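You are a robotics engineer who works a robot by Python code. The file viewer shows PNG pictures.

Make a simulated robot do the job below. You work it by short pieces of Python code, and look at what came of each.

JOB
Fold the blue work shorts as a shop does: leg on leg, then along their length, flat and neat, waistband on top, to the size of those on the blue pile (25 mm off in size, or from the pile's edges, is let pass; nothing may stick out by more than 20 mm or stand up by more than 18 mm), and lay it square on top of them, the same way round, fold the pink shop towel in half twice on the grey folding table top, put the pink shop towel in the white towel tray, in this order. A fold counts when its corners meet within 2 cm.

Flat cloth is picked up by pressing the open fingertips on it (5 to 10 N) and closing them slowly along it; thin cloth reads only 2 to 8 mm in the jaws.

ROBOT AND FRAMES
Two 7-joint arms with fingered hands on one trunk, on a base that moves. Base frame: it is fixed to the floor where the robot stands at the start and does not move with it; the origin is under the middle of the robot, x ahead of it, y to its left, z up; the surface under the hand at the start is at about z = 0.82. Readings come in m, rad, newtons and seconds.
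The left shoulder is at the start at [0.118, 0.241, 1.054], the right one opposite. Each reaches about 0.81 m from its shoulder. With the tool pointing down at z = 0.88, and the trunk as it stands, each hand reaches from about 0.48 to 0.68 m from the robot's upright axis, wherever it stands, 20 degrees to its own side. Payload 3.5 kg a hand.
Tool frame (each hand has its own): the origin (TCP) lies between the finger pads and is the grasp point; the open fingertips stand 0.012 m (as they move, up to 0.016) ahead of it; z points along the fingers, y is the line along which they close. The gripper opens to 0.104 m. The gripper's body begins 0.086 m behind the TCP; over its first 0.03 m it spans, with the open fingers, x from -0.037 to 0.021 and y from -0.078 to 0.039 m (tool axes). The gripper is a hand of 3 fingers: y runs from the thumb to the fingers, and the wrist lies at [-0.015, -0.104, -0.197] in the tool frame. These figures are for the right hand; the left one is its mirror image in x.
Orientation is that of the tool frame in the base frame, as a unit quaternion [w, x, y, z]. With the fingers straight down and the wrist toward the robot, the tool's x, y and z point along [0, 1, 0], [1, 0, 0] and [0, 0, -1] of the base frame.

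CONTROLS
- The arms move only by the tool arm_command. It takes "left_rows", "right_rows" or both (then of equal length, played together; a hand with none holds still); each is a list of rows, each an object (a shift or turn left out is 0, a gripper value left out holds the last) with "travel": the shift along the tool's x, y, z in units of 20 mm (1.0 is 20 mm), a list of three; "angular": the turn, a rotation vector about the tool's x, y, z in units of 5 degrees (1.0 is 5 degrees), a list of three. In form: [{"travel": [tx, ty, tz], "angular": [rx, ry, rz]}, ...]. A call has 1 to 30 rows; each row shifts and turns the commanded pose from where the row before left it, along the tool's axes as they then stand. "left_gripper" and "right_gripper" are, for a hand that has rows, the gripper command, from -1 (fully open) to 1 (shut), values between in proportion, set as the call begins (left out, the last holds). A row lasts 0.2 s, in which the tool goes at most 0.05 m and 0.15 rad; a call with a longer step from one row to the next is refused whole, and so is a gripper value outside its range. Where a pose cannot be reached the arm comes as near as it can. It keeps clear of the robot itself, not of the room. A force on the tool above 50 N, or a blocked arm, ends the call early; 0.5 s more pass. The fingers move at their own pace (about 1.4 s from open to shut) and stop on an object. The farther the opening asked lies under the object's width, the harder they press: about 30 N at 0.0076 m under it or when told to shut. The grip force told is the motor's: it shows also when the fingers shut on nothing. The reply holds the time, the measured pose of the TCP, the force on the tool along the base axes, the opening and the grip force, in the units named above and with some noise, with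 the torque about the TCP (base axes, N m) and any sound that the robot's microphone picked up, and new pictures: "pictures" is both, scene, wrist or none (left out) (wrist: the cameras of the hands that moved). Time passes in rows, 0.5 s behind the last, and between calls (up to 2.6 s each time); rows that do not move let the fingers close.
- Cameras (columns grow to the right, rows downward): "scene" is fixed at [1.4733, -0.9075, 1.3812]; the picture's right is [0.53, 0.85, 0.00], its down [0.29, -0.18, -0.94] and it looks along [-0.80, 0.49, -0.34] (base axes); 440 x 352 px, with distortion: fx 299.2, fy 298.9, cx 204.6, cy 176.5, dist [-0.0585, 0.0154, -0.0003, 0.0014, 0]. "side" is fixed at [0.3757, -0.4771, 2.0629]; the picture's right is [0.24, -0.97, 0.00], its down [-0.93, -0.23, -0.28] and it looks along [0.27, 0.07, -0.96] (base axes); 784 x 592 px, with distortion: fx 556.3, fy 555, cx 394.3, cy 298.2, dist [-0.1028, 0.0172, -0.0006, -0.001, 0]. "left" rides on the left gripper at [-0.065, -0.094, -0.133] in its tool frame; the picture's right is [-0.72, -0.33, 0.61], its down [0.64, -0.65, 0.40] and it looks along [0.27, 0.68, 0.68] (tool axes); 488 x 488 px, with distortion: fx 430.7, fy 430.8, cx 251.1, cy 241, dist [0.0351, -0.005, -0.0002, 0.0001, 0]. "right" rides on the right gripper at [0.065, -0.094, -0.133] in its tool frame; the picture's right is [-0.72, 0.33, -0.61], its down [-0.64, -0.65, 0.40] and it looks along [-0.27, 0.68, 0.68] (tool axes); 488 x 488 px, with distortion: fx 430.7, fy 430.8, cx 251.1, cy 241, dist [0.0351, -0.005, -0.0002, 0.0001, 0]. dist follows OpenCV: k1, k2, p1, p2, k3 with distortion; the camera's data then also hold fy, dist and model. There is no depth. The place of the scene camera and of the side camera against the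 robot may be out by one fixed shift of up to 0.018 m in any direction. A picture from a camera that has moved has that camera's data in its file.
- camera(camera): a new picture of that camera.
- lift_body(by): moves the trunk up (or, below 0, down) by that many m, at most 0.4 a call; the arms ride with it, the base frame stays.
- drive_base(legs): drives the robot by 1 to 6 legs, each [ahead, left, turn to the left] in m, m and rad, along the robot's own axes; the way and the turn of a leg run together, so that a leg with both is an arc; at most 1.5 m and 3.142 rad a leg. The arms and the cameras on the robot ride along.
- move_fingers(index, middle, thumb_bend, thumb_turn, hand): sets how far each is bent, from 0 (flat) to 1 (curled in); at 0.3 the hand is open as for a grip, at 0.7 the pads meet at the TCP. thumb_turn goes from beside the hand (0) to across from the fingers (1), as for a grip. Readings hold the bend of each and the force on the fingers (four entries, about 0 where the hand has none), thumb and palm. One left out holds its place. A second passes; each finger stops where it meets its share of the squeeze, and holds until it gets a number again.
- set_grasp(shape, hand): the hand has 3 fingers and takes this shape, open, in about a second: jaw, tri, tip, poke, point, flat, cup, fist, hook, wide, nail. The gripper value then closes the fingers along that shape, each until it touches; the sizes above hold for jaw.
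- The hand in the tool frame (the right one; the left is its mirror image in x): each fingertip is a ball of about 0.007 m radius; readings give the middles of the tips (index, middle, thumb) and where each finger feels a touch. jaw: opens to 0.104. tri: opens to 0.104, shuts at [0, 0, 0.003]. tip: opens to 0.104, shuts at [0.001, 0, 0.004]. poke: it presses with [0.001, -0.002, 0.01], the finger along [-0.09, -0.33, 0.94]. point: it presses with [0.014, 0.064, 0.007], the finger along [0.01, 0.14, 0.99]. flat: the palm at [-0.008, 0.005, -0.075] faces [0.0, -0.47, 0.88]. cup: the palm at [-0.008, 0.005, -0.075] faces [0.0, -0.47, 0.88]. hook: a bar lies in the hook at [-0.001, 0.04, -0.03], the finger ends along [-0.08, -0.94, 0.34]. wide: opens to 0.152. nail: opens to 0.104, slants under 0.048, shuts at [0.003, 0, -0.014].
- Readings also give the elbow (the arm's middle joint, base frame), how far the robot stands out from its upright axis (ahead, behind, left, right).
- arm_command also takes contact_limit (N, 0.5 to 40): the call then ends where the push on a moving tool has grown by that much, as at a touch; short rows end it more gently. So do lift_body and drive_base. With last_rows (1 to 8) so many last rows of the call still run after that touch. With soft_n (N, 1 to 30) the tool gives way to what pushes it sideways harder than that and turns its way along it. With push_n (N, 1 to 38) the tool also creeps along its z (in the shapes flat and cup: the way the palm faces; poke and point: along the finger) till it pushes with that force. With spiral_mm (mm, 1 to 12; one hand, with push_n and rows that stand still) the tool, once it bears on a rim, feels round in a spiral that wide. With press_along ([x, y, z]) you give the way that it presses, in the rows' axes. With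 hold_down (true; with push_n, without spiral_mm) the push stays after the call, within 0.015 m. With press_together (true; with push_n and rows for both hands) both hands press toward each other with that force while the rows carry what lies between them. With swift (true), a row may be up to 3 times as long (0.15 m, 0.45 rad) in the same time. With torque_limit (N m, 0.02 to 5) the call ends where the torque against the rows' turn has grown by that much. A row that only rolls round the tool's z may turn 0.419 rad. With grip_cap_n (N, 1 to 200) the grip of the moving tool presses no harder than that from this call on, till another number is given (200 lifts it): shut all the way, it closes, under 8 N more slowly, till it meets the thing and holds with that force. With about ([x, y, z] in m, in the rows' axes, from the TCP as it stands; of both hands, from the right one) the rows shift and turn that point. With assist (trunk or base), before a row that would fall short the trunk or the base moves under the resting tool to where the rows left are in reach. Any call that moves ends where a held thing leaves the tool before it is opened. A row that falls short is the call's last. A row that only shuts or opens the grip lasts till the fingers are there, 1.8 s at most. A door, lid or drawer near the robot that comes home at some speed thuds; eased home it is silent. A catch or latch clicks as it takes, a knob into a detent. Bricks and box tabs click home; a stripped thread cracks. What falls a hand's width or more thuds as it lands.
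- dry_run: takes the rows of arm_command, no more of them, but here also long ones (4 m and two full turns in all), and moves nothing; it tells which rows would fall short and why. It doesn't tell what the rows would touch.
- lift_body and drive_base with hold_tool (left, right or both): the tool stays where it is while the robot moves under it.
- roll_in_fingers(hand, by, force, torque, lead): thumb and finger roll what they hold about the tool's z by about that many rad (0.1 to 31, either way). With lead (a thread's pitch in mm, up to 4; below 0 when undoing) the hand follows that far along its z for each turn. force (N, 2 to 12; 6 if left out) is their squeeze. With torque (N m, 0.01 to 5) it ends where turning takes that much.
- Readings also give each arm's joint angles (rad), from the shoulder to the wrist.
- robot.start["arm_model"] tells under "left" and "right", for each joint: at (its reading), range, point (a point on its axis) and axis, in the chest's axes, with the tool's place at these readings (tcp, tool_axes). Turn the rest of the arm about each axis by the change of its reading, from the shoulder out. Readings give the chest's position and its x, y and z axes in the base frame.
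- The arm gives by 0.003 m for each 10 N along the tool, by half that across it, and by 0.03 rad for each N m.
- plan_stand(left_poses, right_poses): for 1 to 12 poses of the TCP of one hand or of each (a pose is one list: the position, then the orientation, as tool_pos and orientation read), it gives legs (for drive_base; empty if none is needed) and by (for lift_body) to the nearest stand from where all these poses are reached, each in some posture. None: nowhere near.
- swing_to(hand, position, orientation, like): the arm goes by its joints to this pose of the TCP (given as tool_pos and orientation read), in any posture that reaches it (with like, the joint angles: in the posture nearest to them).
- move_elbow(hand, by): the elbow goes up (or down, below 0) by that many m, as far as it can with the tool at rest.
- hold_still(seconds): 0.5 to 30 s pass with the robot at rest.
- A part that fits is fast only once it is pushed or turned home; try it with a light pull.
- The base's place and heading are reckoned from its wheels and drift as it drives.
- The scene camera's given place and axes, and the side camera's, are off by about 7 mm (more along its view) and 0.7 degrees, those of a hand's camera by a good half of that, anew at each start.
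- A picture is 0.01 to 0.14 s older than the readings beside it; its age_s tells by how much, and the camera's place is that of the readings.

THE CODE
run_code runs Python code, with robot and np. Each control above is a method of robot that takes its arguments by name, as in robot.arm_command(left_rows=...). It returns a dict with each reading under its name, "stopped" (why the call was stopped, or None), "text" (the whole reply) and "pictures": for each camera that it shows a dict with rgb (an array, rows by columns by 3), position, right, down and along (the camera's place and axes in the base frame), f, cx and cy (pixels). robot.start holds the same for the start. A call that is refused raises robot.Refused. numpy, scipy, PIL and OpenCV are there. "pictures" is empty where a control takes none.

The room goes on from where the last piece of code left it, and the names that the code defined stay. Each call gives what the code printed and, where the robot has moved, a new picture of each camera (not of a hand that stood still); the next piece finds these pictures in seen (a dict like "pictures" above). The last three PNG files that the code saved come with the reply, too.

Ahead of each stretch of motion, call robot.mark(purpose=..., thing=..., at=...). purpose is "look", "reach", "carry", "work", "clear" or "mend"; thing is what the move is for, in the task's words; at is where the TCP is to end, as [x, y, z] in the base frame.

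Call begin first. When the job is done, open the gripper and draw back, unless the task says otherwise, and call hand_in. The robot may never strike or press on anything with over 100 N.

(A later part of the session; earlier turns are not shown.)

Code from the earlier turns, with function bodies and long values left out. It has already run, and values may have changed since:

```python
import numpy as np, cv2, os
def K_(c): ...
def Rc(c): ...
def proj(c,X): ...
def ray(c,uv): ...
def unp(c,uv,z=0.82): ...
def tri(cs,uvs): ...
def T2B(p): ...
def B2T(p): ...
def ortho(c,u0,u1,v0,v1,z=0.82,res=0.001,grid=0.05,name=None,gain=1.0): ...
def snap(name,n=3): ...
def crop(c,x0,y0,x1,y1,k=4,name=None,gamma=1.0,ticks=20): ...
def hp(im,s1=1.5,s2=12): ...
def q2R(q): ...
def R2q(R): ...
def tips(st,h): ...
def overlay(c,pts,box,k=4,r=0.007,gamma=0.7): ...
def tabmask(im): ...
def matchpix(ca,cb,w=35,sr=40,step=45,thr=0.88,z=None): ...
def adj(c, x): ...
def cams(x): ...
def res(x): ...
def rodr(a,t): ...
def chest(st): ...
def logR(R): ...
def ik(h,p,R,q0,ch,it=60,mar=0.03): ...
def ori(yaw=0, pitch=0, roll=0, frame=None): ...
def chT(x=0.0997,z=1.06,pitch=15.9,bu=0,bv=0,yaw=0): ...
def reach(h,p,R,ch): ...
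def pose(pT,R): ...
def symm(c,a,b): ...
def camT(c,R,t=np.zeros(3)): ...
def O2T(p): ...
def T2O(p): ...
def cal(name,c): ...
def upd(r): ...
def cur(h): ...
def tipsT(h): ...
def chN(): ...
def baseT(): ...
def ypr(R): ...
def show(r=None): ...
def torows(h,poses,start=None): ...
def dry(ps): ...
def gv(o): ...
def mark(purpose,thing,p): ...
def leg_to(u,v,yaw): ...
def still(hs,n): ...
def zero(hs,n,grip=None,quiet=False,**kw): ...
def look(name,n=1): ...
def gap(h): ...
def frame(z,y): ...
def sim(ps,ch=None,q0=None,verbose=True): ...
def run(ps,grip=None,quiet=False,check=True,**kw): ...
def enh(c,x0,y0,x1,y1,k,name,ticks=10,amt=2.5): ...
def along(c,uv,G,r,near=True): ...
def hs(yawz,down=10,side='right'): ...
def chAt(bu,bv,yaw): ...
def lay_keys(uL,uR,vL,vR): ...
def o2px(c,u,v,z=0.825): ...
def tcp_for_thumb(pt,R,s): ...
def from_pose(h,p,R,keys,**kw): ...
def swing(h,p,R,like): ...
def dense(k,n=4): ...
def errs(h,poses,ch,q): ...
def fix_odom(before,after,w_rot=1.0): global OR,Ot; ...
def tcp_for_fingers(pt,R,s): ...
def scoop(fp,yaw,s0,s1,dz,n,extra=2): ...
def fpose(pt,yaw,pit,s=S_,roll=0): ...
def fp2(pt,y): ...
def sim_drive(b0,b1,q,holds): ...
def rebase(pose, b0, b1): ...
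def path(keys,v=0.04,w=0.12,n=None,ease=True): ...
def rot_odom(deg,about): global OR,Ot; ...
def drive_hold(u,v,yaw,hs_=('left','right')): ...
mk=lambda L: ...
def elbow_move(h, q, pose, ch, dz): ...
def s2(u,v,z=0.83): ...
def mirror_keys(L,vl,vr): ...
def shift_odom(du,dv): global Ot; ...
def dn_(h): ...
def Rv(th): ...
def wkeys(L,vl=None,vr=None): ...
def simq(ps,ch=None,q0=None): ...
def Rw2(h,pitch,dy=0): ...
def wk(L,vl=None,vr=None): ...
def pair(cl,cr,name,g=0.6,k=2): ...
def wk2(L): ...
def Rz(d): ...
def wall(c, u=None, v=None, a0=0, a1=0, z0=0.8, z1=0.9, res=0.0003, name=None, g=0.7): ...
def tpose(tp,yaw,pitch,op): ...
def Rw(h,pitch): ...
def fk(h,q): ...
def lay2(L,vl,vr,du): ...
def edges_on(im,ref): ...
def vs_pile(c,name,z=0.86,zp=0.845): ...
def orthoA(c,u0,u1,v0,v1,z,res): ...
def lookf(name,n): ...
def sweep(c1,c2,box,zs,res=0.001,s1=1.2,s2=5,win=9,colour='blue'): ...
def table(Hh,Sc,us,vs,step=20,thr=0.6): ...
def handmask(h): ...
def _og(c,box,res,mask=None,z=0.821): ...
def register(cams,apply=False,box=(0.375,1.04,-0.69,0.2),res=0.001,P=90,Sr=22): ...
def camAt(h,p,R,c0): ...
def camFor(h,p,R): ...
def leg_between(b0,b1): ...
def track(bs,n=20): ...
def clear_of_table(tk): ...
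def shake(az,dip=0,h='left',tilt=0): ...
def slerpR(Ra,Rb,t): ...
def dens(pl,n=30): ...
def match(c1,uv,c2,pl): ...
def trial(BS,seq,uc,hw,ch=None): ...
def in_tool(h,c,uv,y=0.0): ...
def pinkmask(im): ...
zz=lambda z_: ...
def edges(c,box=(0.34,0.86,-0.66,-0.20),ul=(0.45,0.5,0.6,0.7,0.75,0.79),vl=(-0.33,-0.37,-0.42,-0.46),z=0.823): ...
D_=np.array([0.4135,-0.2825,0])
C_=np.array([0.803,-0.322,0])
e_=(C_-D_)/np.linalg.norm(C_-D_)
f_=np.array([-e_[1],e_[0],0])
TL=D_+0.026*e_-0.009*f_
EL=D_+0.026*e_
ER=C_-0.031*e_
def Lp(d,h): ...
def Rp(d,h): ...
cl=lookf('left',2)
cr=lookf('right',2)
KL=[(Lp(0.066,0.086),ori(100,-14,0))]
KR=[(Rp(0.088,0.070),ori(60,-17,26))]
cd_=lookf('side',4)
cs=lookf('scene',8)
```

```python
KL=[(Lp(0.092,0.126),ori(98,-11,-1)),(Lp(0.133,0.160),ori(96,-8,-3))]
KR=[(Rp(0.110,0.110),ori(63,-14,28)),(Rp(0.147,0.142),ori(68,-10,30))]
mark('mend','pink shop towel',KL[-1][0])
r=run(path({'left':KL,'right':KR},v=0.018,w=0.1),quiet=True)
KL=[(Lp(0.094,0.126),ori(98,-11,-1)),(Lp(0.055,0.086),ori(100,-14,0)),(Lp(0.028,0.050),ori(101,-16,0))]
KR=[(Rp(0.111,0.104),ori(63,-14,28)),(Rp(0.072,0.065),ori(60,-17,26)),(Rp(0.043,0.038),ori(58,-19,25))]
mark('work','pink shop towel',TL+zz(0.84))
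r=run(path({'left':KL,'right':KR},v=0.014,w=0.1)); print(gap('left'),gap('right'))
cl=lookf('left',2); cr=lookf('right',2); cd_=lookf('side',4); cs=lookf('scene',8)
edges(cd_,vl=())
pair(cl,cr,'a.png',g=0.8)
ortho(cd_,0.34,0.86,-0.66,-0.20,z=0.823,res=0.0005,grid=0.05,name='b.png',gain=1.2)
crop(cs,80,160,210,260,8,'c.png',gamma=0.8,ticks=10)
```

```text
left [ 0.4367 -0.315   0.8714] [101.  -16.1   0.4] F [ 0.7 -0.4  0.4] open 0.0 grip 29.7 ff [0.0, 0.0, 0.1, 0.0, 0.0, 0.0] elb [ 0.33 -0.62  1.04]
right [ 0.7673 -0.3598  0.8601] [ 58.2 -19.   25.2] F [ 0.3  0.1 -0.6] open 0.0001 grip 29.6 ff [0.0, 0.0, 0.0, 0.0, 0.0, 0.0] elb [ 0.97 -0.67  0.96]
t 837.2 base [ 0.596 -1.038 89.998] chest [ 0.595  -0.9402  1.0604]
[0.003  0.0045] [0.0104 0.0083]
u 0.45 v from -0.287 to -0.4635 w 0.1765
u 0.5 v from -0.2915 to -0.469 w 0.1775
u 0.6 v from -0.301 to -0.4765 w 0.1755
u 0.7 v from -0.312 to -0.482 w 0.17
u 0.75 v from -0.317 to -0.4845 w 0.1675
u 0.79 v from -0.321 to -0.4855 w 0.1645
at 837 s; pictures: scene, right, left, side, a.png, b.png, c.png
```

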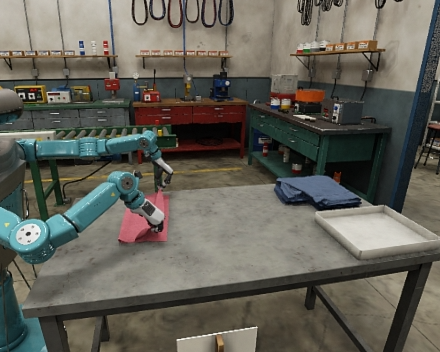

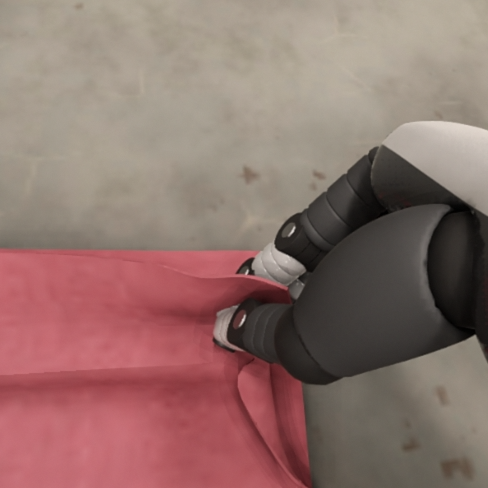

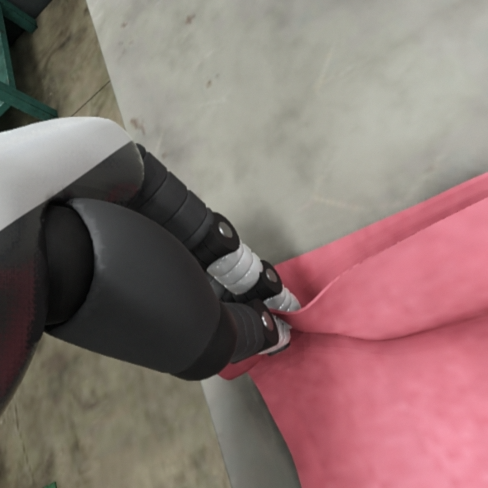

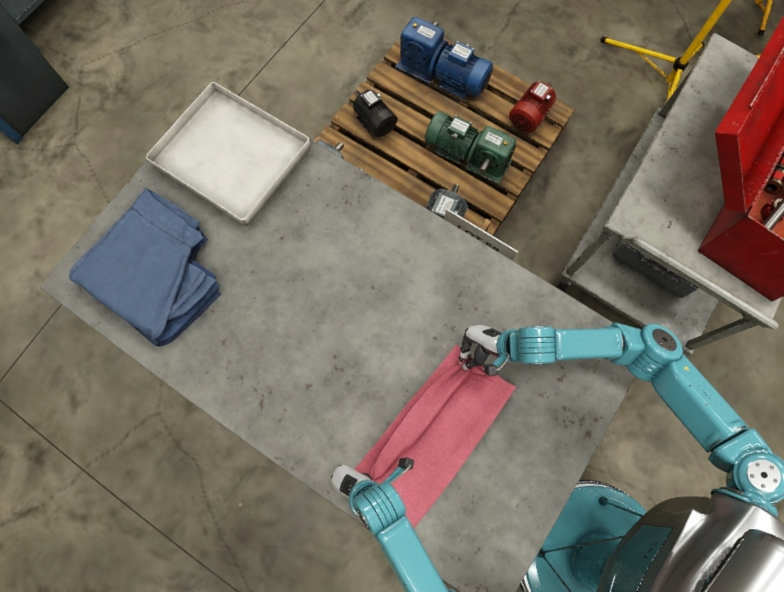

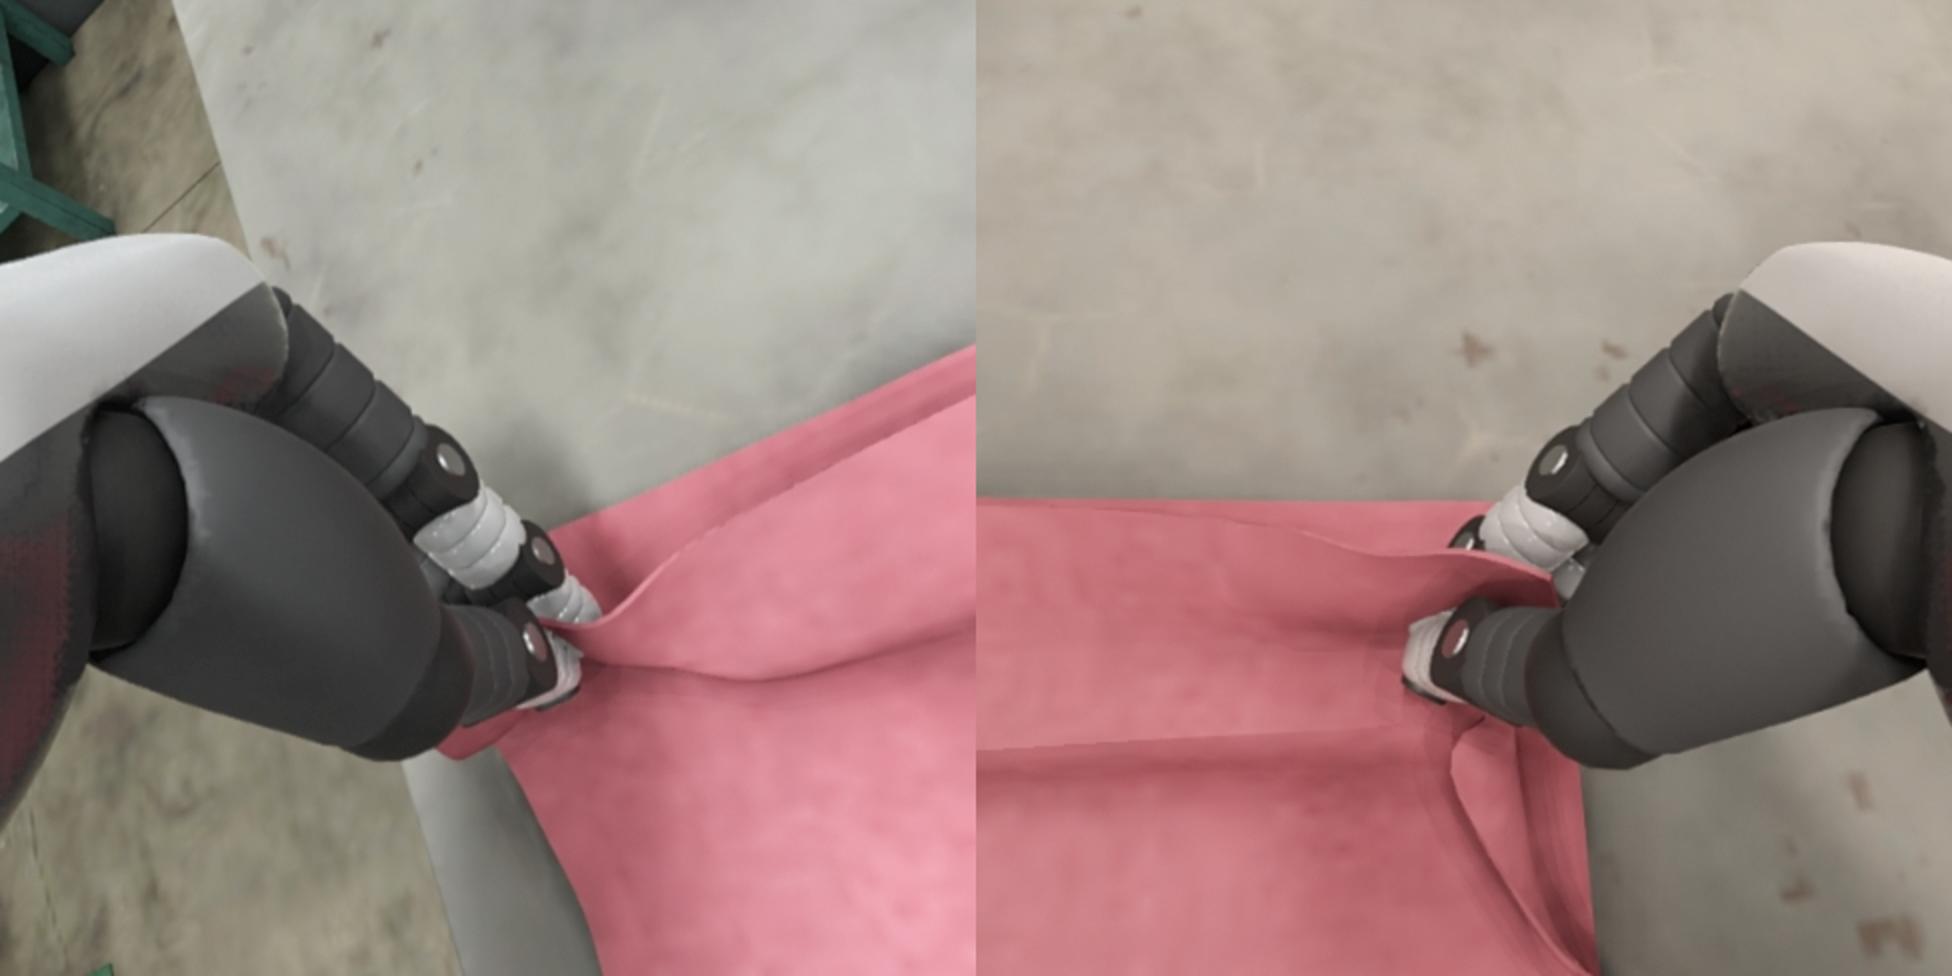

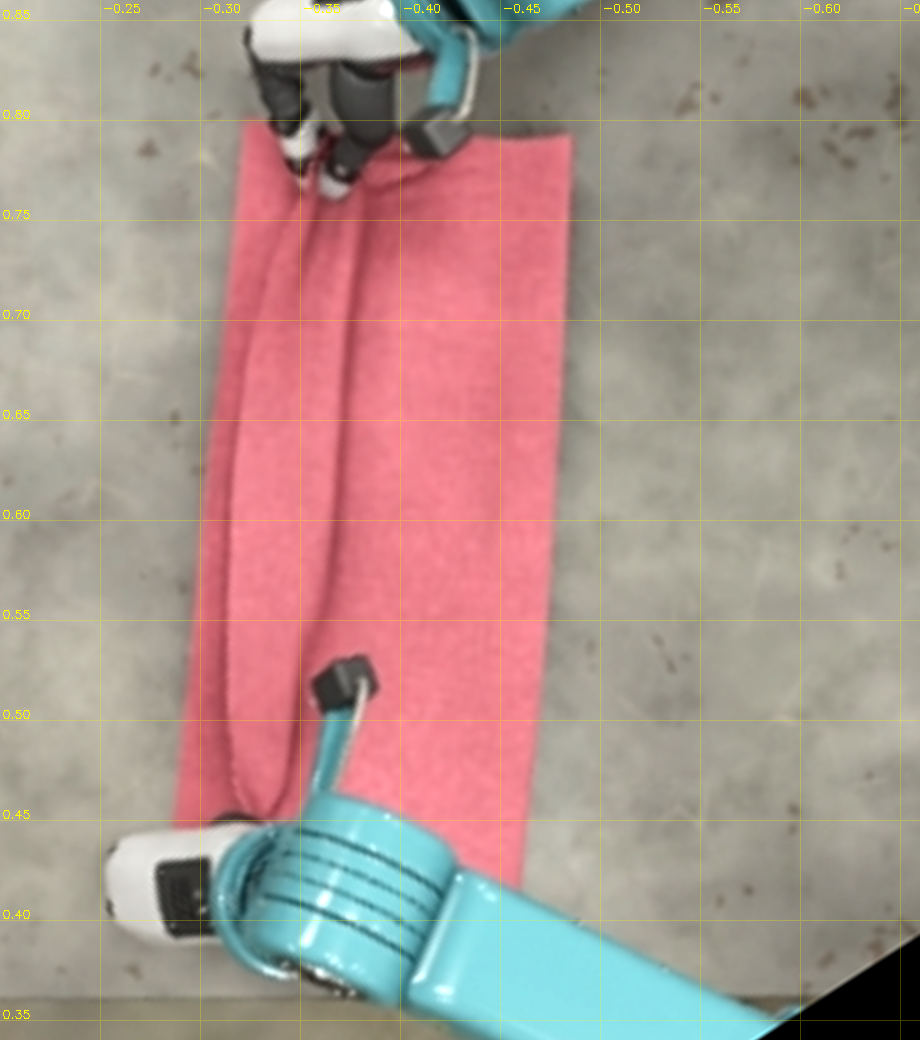

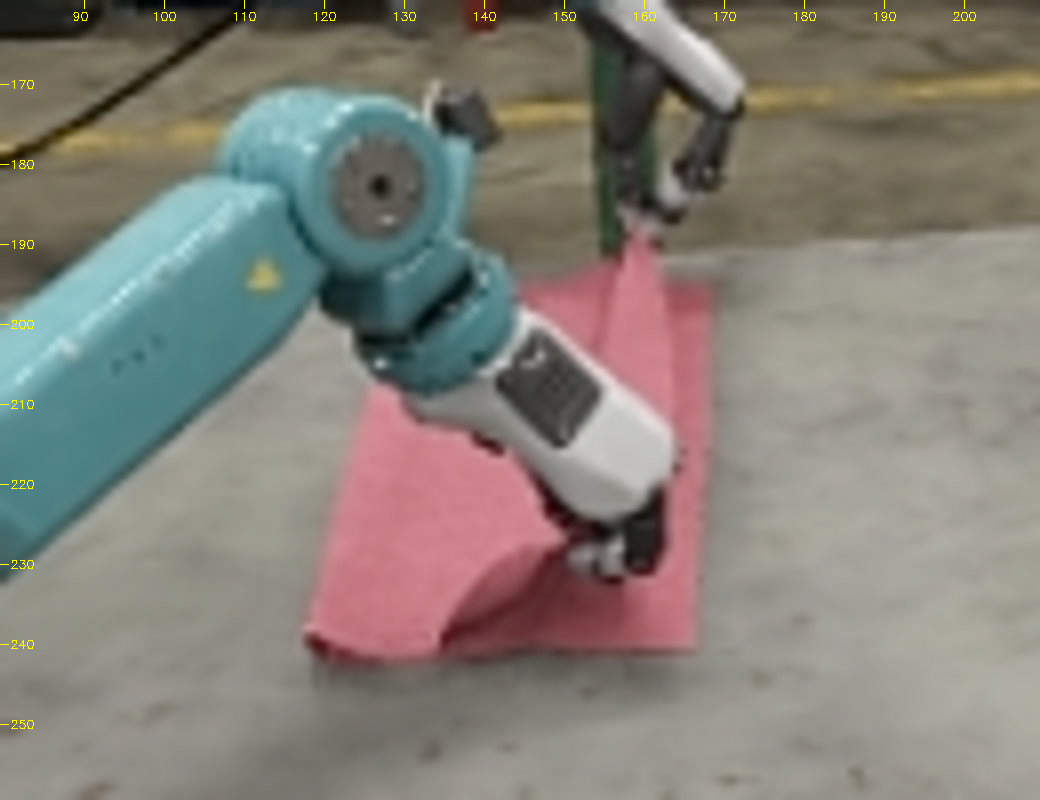

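```python
KL=[(Lp(0.019,0.018),ori(101,-17,0))]
KR=[(Rp(0.025,0.022),ori(58,-20,25))]
r=run(path({'left':KL,'right':KR},n=5)); print(gap('left'),gap('right'))
cl=lookf('left',2); cr=lookf('right',2); cd_=lookf('side',4); cs=lookf('scene',8)
edges(cd_,vl=())
pair(cl,cr,'a.png',g=0.8)
ortho(cd_,0.34,0.86,-0.66,-0.20,z=0.823,res=0.0005,grid=0.05,name='b.png',gain=1.2)
crop(cs,80,160,210,260,8,'c.png',gamma=0.8,ticks=10)
```

```text
left [ 0.4378 -0.3044  0.8404] [100.8 -16.7  -0.1] F [-0.2 -0.3 -0.5] open 0.0 grip 30.3 ff [0.1, 0.0, 0.0, 0.0, 0.1, 0.0] elb [ 0.36 -0.61  1.04]
right [ 0.7702 -0.3438  0.8429] [ 57.7 -20.   24.8] F [-0.1 -1.  -0.1] open 0.0001 grip 29.7 ff [0.1, 0.0, 0.0, 0.1, 0.1, 0.0] elb [ 0.96 -0.66  0.96]
t 838.6 base [ 0.596 -1.038 89.998] chest [ 0.5951 -0.9402  1.0604]
[0.003  0.0045] [0.0104 0.0083]
u 0.45 v from -0.2875 to -0.461 w 0.1735
u 0.5 v from -0.291 to -0.4665 w 0.1755
u 0.6 v from -0.3005 to -0.4745 w 0.174
u 0.7 v from -0.3125 to -0.4805 w 0.168
u 0.75 v from -0.3175 to -0.4835 w 0.166
u 0.79 v from -0.429 to -0.4845 w 0.0555
at 839 s; pictures: scene, right, left, side, a.png, b.png, c.png
```

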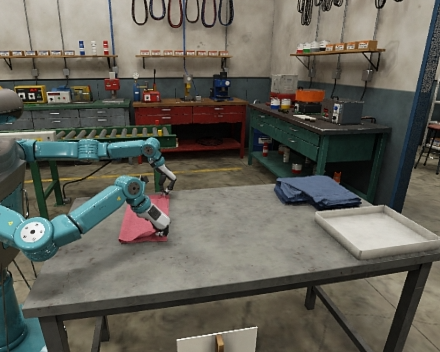

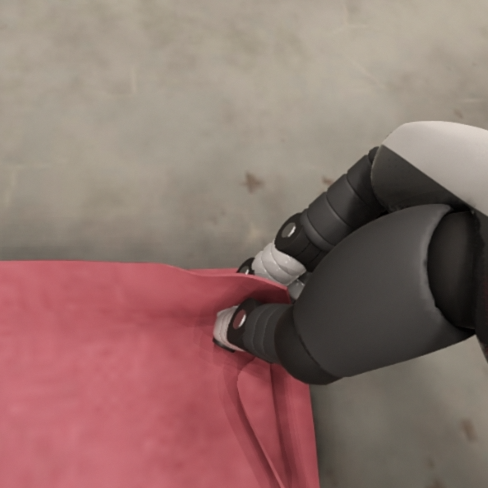

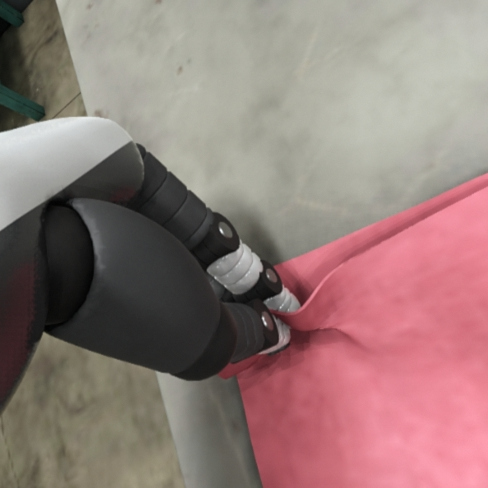

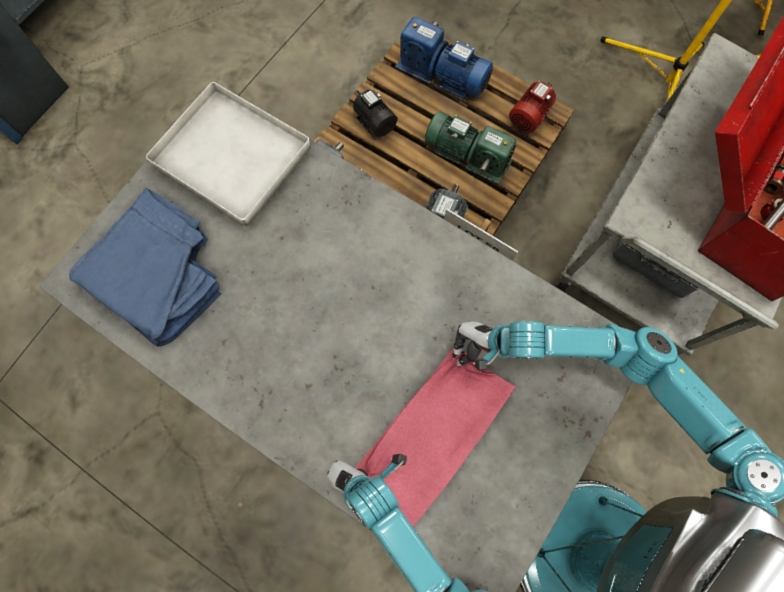

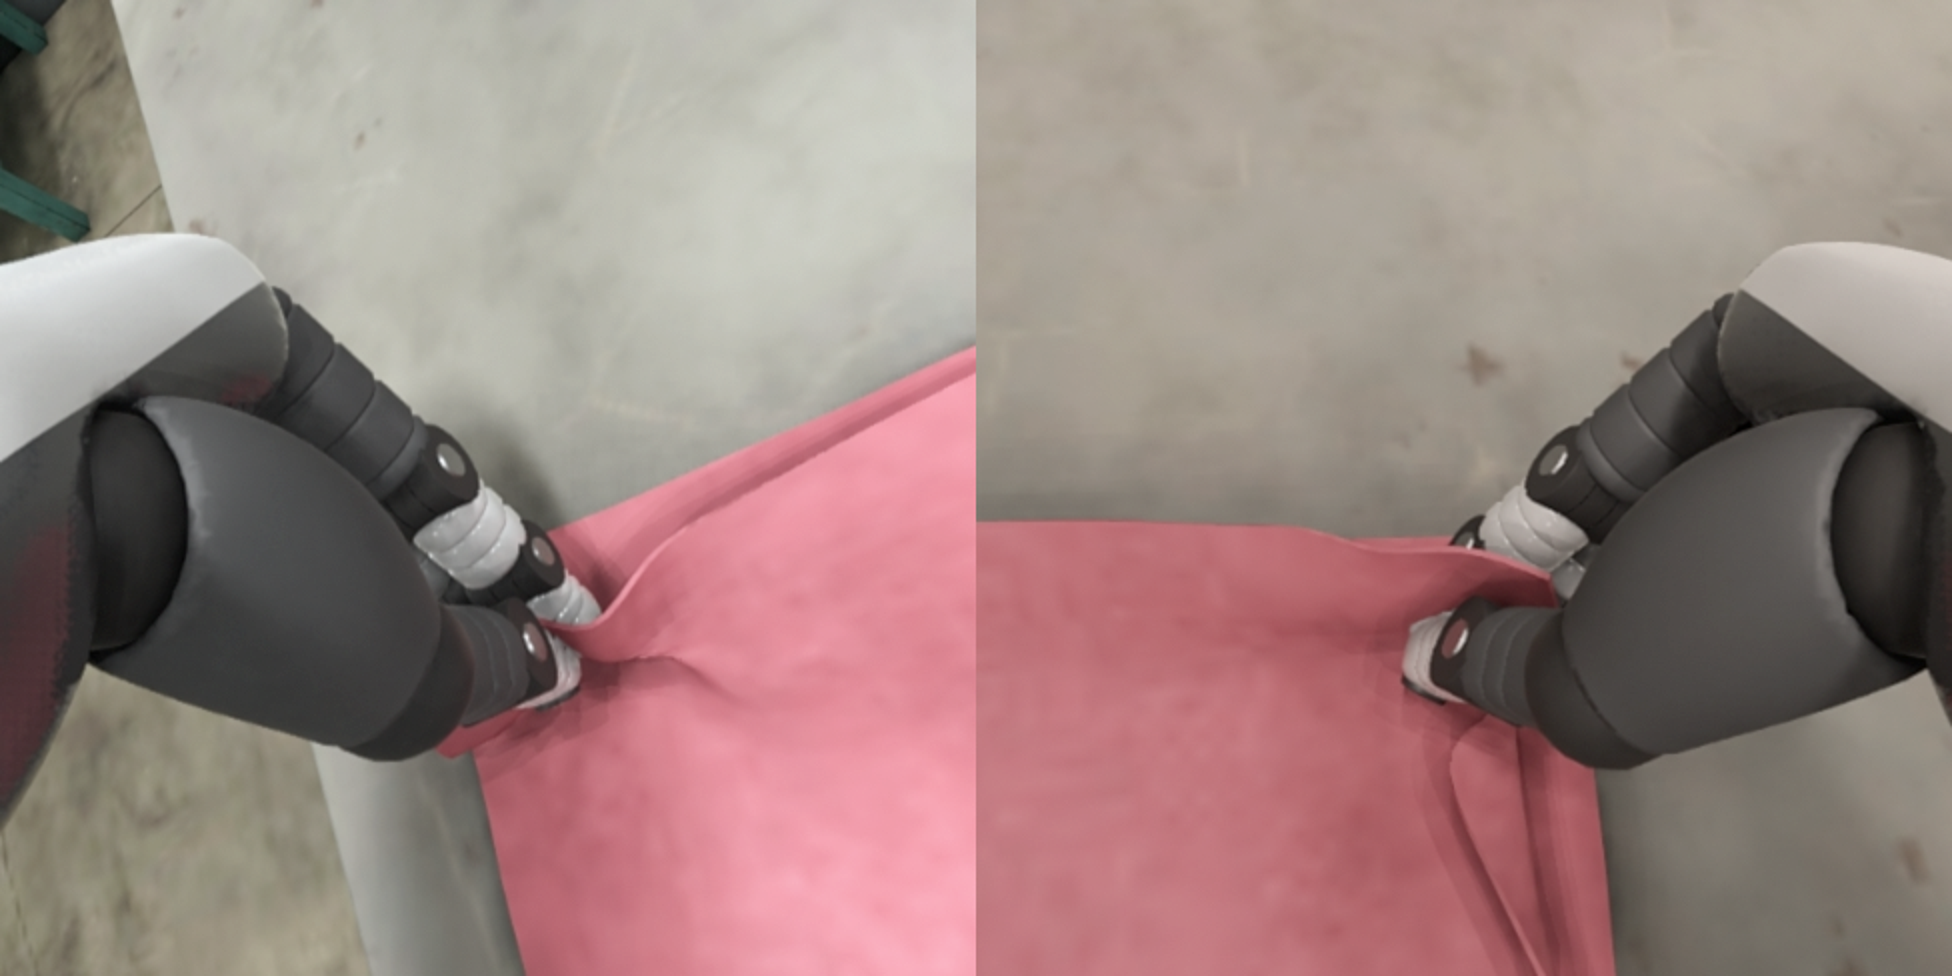

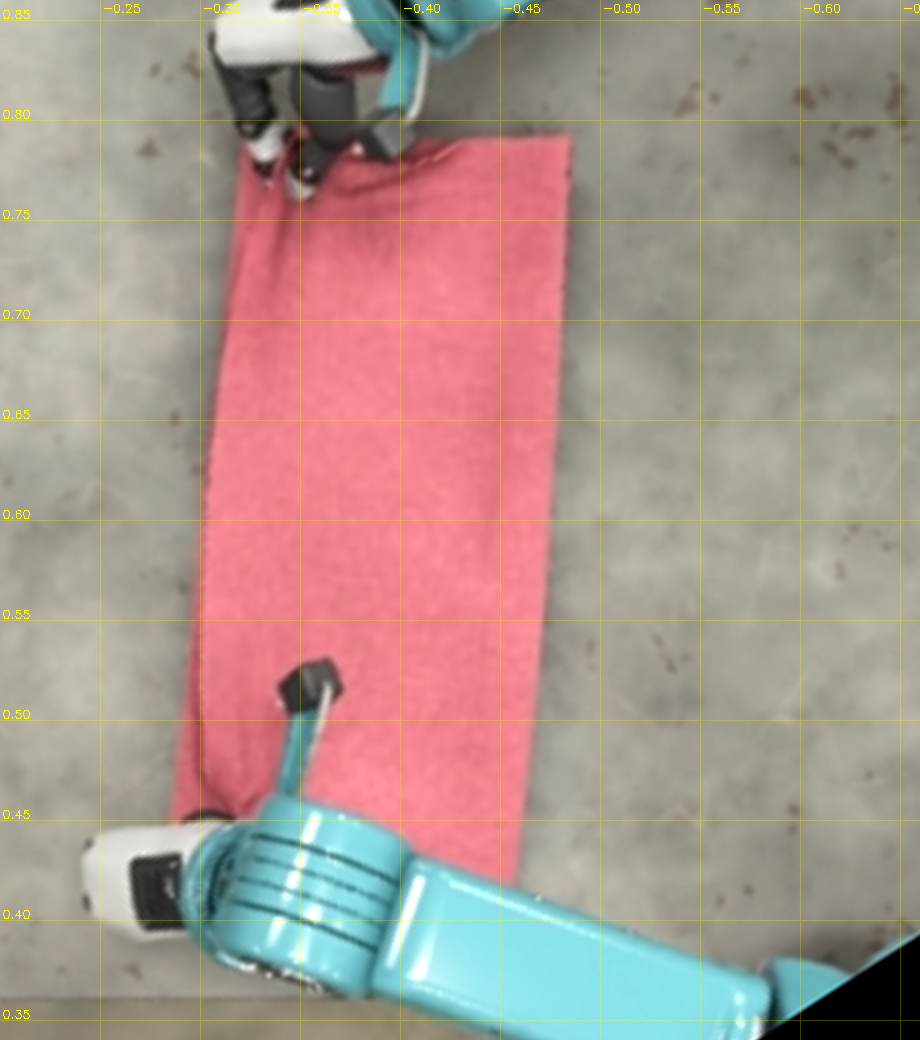

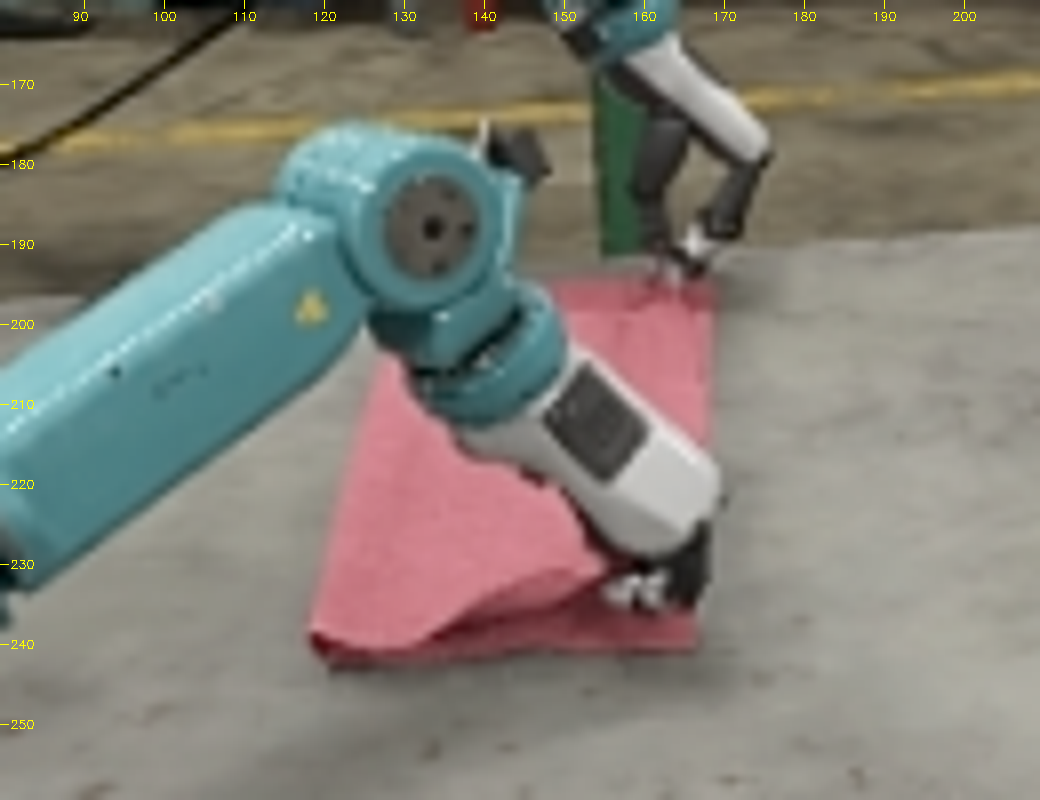

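```python
pl,Rl=cur('left'); pr,Rr=cur('right')
az=lambda a: np.array([np.cos(np.radians(a)),np.sin(np.radians(a)),0])
KL=[(pl+0.014*az(100)+zz(0.002),ori(101,-10,0)),(pl+0.020*az(100)+zz(0.014),ori(100,-5,0)),(pl+0.016*az(100)+zz(0.05),ori(97,0,0))]
KR=[(pr+0.016*az(45)+zz(0.002),ori(58,-13,22)),(pr+0.026*az(40)+zz(0.014),ori(60,-7,18)),(pr+0.026*az(40)+zz(0.05),ori(66,0,12))]
ps=path({'left':KL,'right':KR},n=11,ease=False); dry(ps)
mark('clear','pink shop towel',KR[-1][0])
r=run(ps,grip={'left':gv(0.04),'right':gv(0.045)})
cl=lookf('left',2); cr=lookf('right',2); cd_=lookf('side',4); cs=lookf('scene',8)
edges(cd_,vl=())
pair(cl,cr,'a.png',g=0.8)
ortho(cd_,0.34,0.86,-0.66,-0.20,z=0.823,res=0.0005,grid=0.05,name='b.png',gain=1.2)
crop(cs,80,160,210,260,8,'c.png',gamma=0.8,ticks=10)
```

```text
dry: 11 rows; every row is in reach
left fingertips at the last pose, as now bent (base frame): [[0.296, -0.43, 0.887], [0.28, -0.425, 0.885], [0.287, -0.432, 0.888]]
right fingertips at the last pose, as now bent (base frame): [[0.605, -0.582, 0.891], [0.614, -0.593, 0.888], [0.603, -0.592, 0.892]]
left [ 0.4359 -0.2871  0.8907] [97.1 -0.2 -0.1] F [-0.9 -0.4 -0.1] open 0.041 grip 0.1 ff [0.1, 0.0, 0.0, 0.0, 0.0, 0.0] elb [ 0.29 -0.63  1.03]
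right [ 0.7909 -0.3264  0.893 ] [65.8  0.1 12.2] F [-1.3  0.5  0.7] open 0.045 grip 0.0 ff [0.0, 0.0, 0.0, 0.0, 0.0, 0.0] elb [ 0.96 -0.66  0.99]
t 841.3 base [ 0.596 -1.038 89.998] chest [ 0.5951 -0.9407  1.0607]
u 0.45 v from -0.2785 to -0.355 w 0.0765
u 0.5 v from -0.285 to -0.4605 w 0.1755
u 0.6 v from -0.2935 to -0.4685 w 0.175
u 0.7 v from -0.3005 to -0.475 w 0.1745
u 0.75 v from -0.3035 to -0.478 w 0.1745
u 0.79 v from -0.3055 to -0.479 w 0.1735
at 841 s; pictures: scene, right, left, side, a.png, b.png, c.png
```

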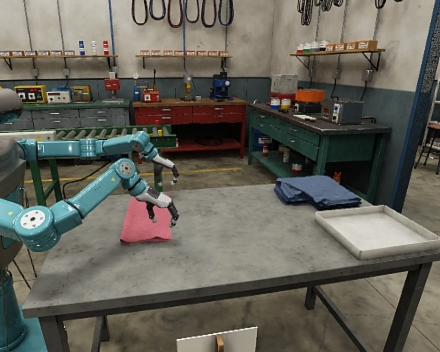

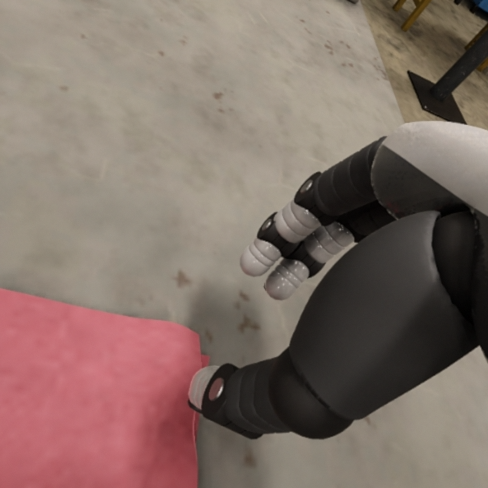

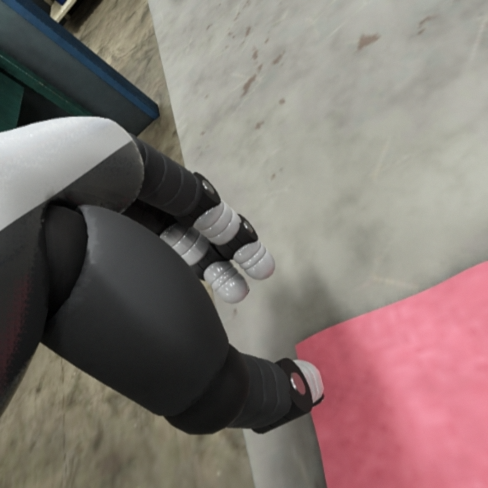

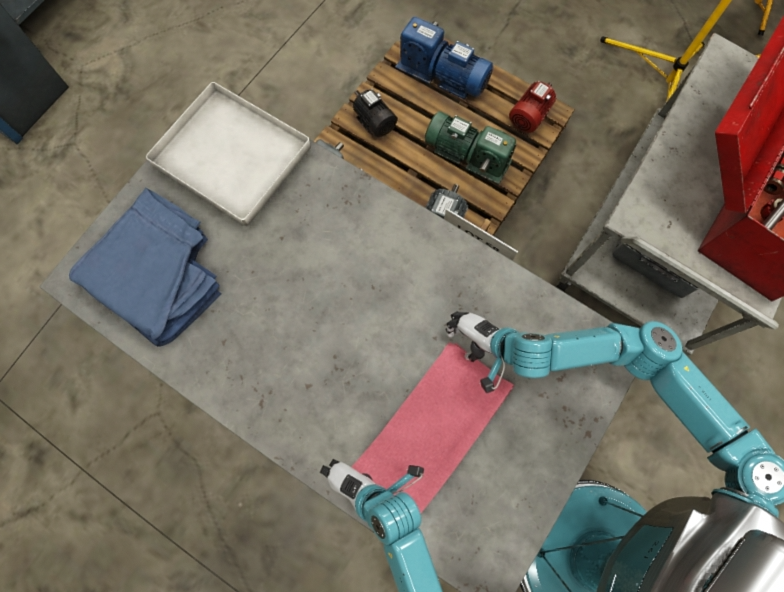

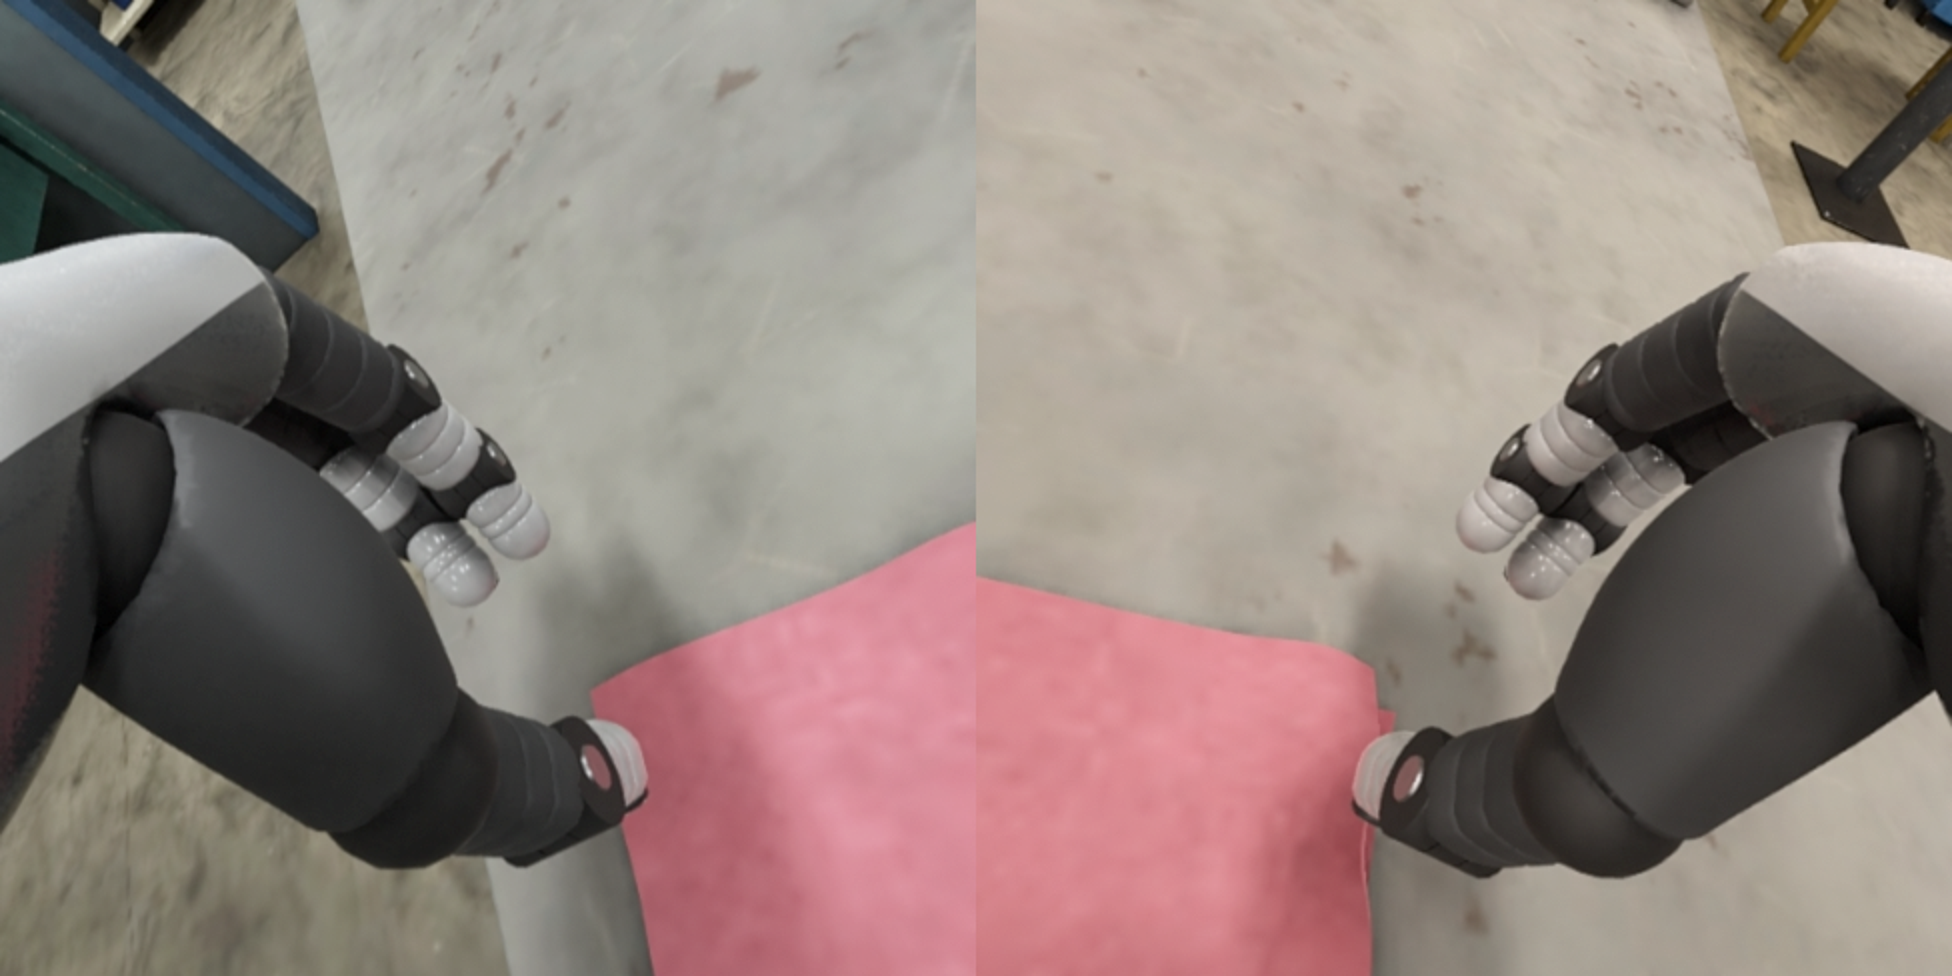

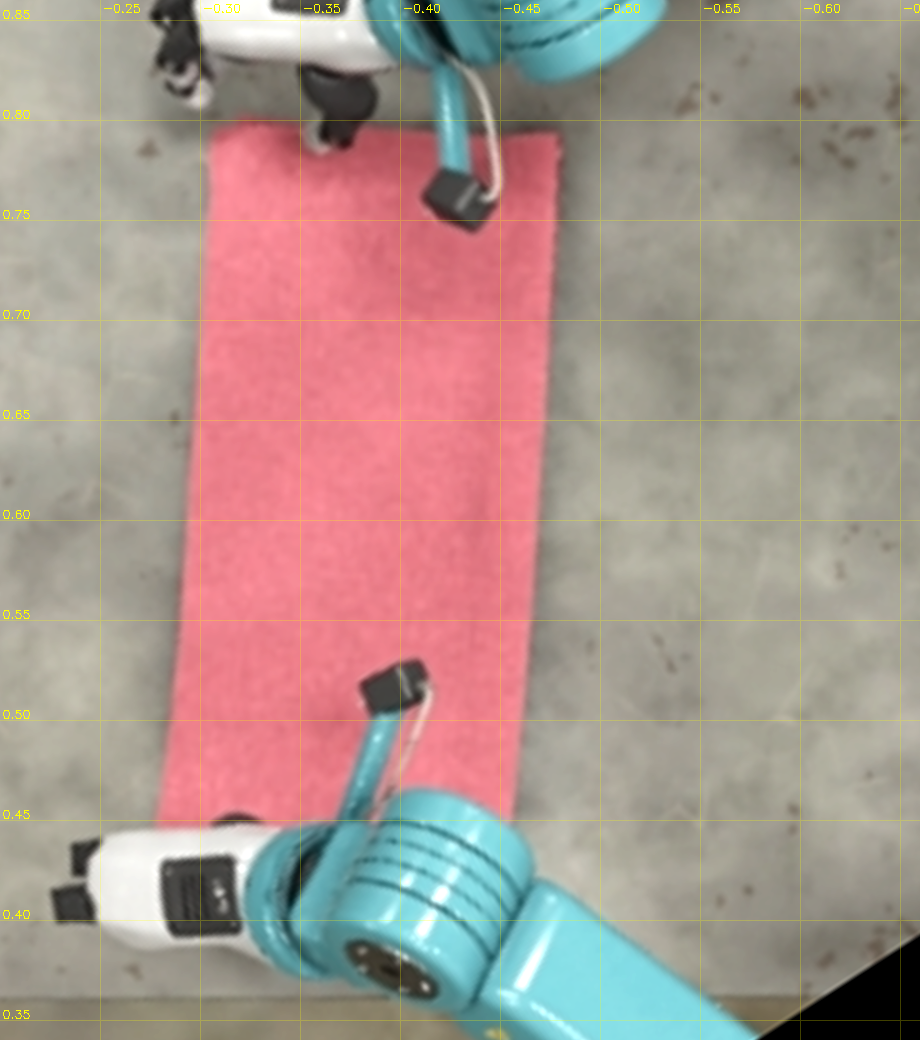

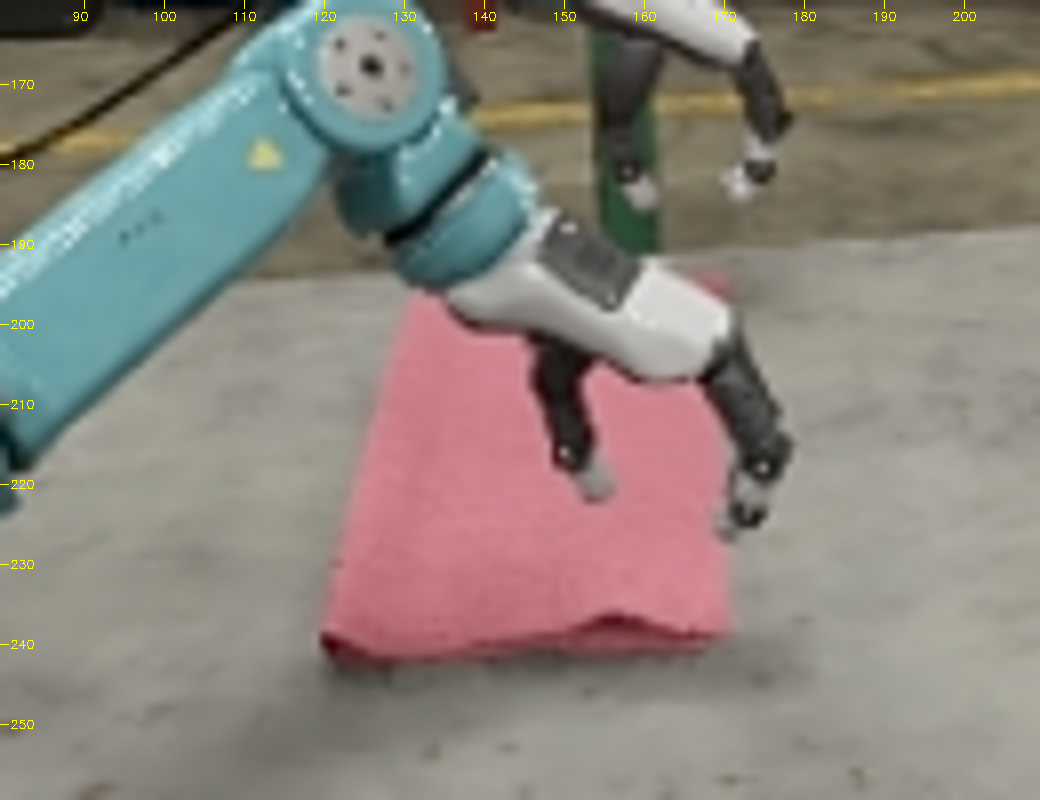

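```python
print(unp(cr,np.array([(199,334),(210,356)]),0.824).round(4), unp(cl,np.array([(296,345)]),0.824).round(4))
print('crest',match(cs,(119.8,239),cd_,[(513,384),(506,396)]))
KL=[fpose((0.452,-0.36,0.90),86,-5),fpose((0.455,-0.445,0.875),84,-10)]
KR=[fpose((0.78,-0.39,0.90),78,-5),fpose((0.772,-0.462,0.875),86,-10)]
ps=path({'left':KL,'right':KR},v=0.02); dry(ps)
mark('reach','pink shop towel',KR[-1][0])
r=run(ps,grip={'left':-1,'right':-1})
cl=lookf('left',2); cr=lookf('right',2); cd_=lookf('side',4); cs=lookf('scene',8)
edges(cd_,ul=(0.42,0.45,0.5,0.6,0.7,0.75,0.79),vl=(-0.30,-0.33,-0.37,-0.42))
pair(cl,cr,'a.png',g=0.8)
ortho(cd_,0.34,0.86,-0.66,-0.20,z=0.823,res=0.0005,grid=0.05,name='b.png',gain=1.2)
crop(cs,80,160,210,260,8,'c.png',gamma=0.8,ticks=10)
```

```text
[[ 0.7954 -0.3056  0.824 ]
 [ 0.802  -0.3171  0.824 ]] [[ 0.4099 -0.2736  0.824 ]]
crest (array([ 0.7907, -0.4767,  0.837 ]), [0.0003, 0.0003], array([513., 384.]))
dry: 12 rows; every row is in reach
left fingertips at the last pose, as now bent (base frame): [[0.244, -0.614, 0.88], [0.229, -0.606, 0.88], [0.215, -0.66, 0.891]]
right fingertips at the last pose, as now bent (base frame): [[0.527, -0.734, 0.881], [0.542, -0.741, 0.881], [0.508, -0.791, 0.892]]
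left [ 0.4473 -0.5031  0.8885] [84.2 -9.9  0. ] F [ 0.4 -0.3 -0.2] open 0.1014 grip 0.2 ff [0.0, 0.0, 0.1, 0.1, 0.0, 0.0] elb [ 0.19 -0.67  1.  ]
right [ 0.7682 -0.5218  0.888 ] [86.2 -9.9  0.2] F [-0.1  0.3 -0.2] open 0.0986 grip 0.1 ff [0.0, 0.0, 0.0, 0.0, 0.0, 0.0] elb [ 1.02 -0.69  1.  ]
t 844.1 base [ 0.596 -1.038 89.998] chest [ 0.5955 -0.9393  1.0608]
u 0.42 v from -0.274 to -0.4515 w 0.1775
u 0.45 v from -0.278 to -0.452 w 0.174
u 0.5 v from -0.285 to -0.4605 w 0.1755
u 0.6 v from -0.2935 to -0.4685 w 0.175
u 0.7 v from -0.3005 to -0.475 w 0.1745
u 0.75 v from -0.304 to -0.4785 w 0.1745
u 0.79 v from -0.3055 to -0.4665 w 0.161
v -0.3 u from 0.4065 to 0.698 l 0.2915
v -0.33 u from 0.4045 to 0.801 l 0.3965
v -0.37 u from 0.4015 to 0.796 l 0.3945
v -0.42 u from 0.396 to 0.794 l 0.398
at 844 s; pictures: scene, right, left, side, a.png, b.png, c.png
```

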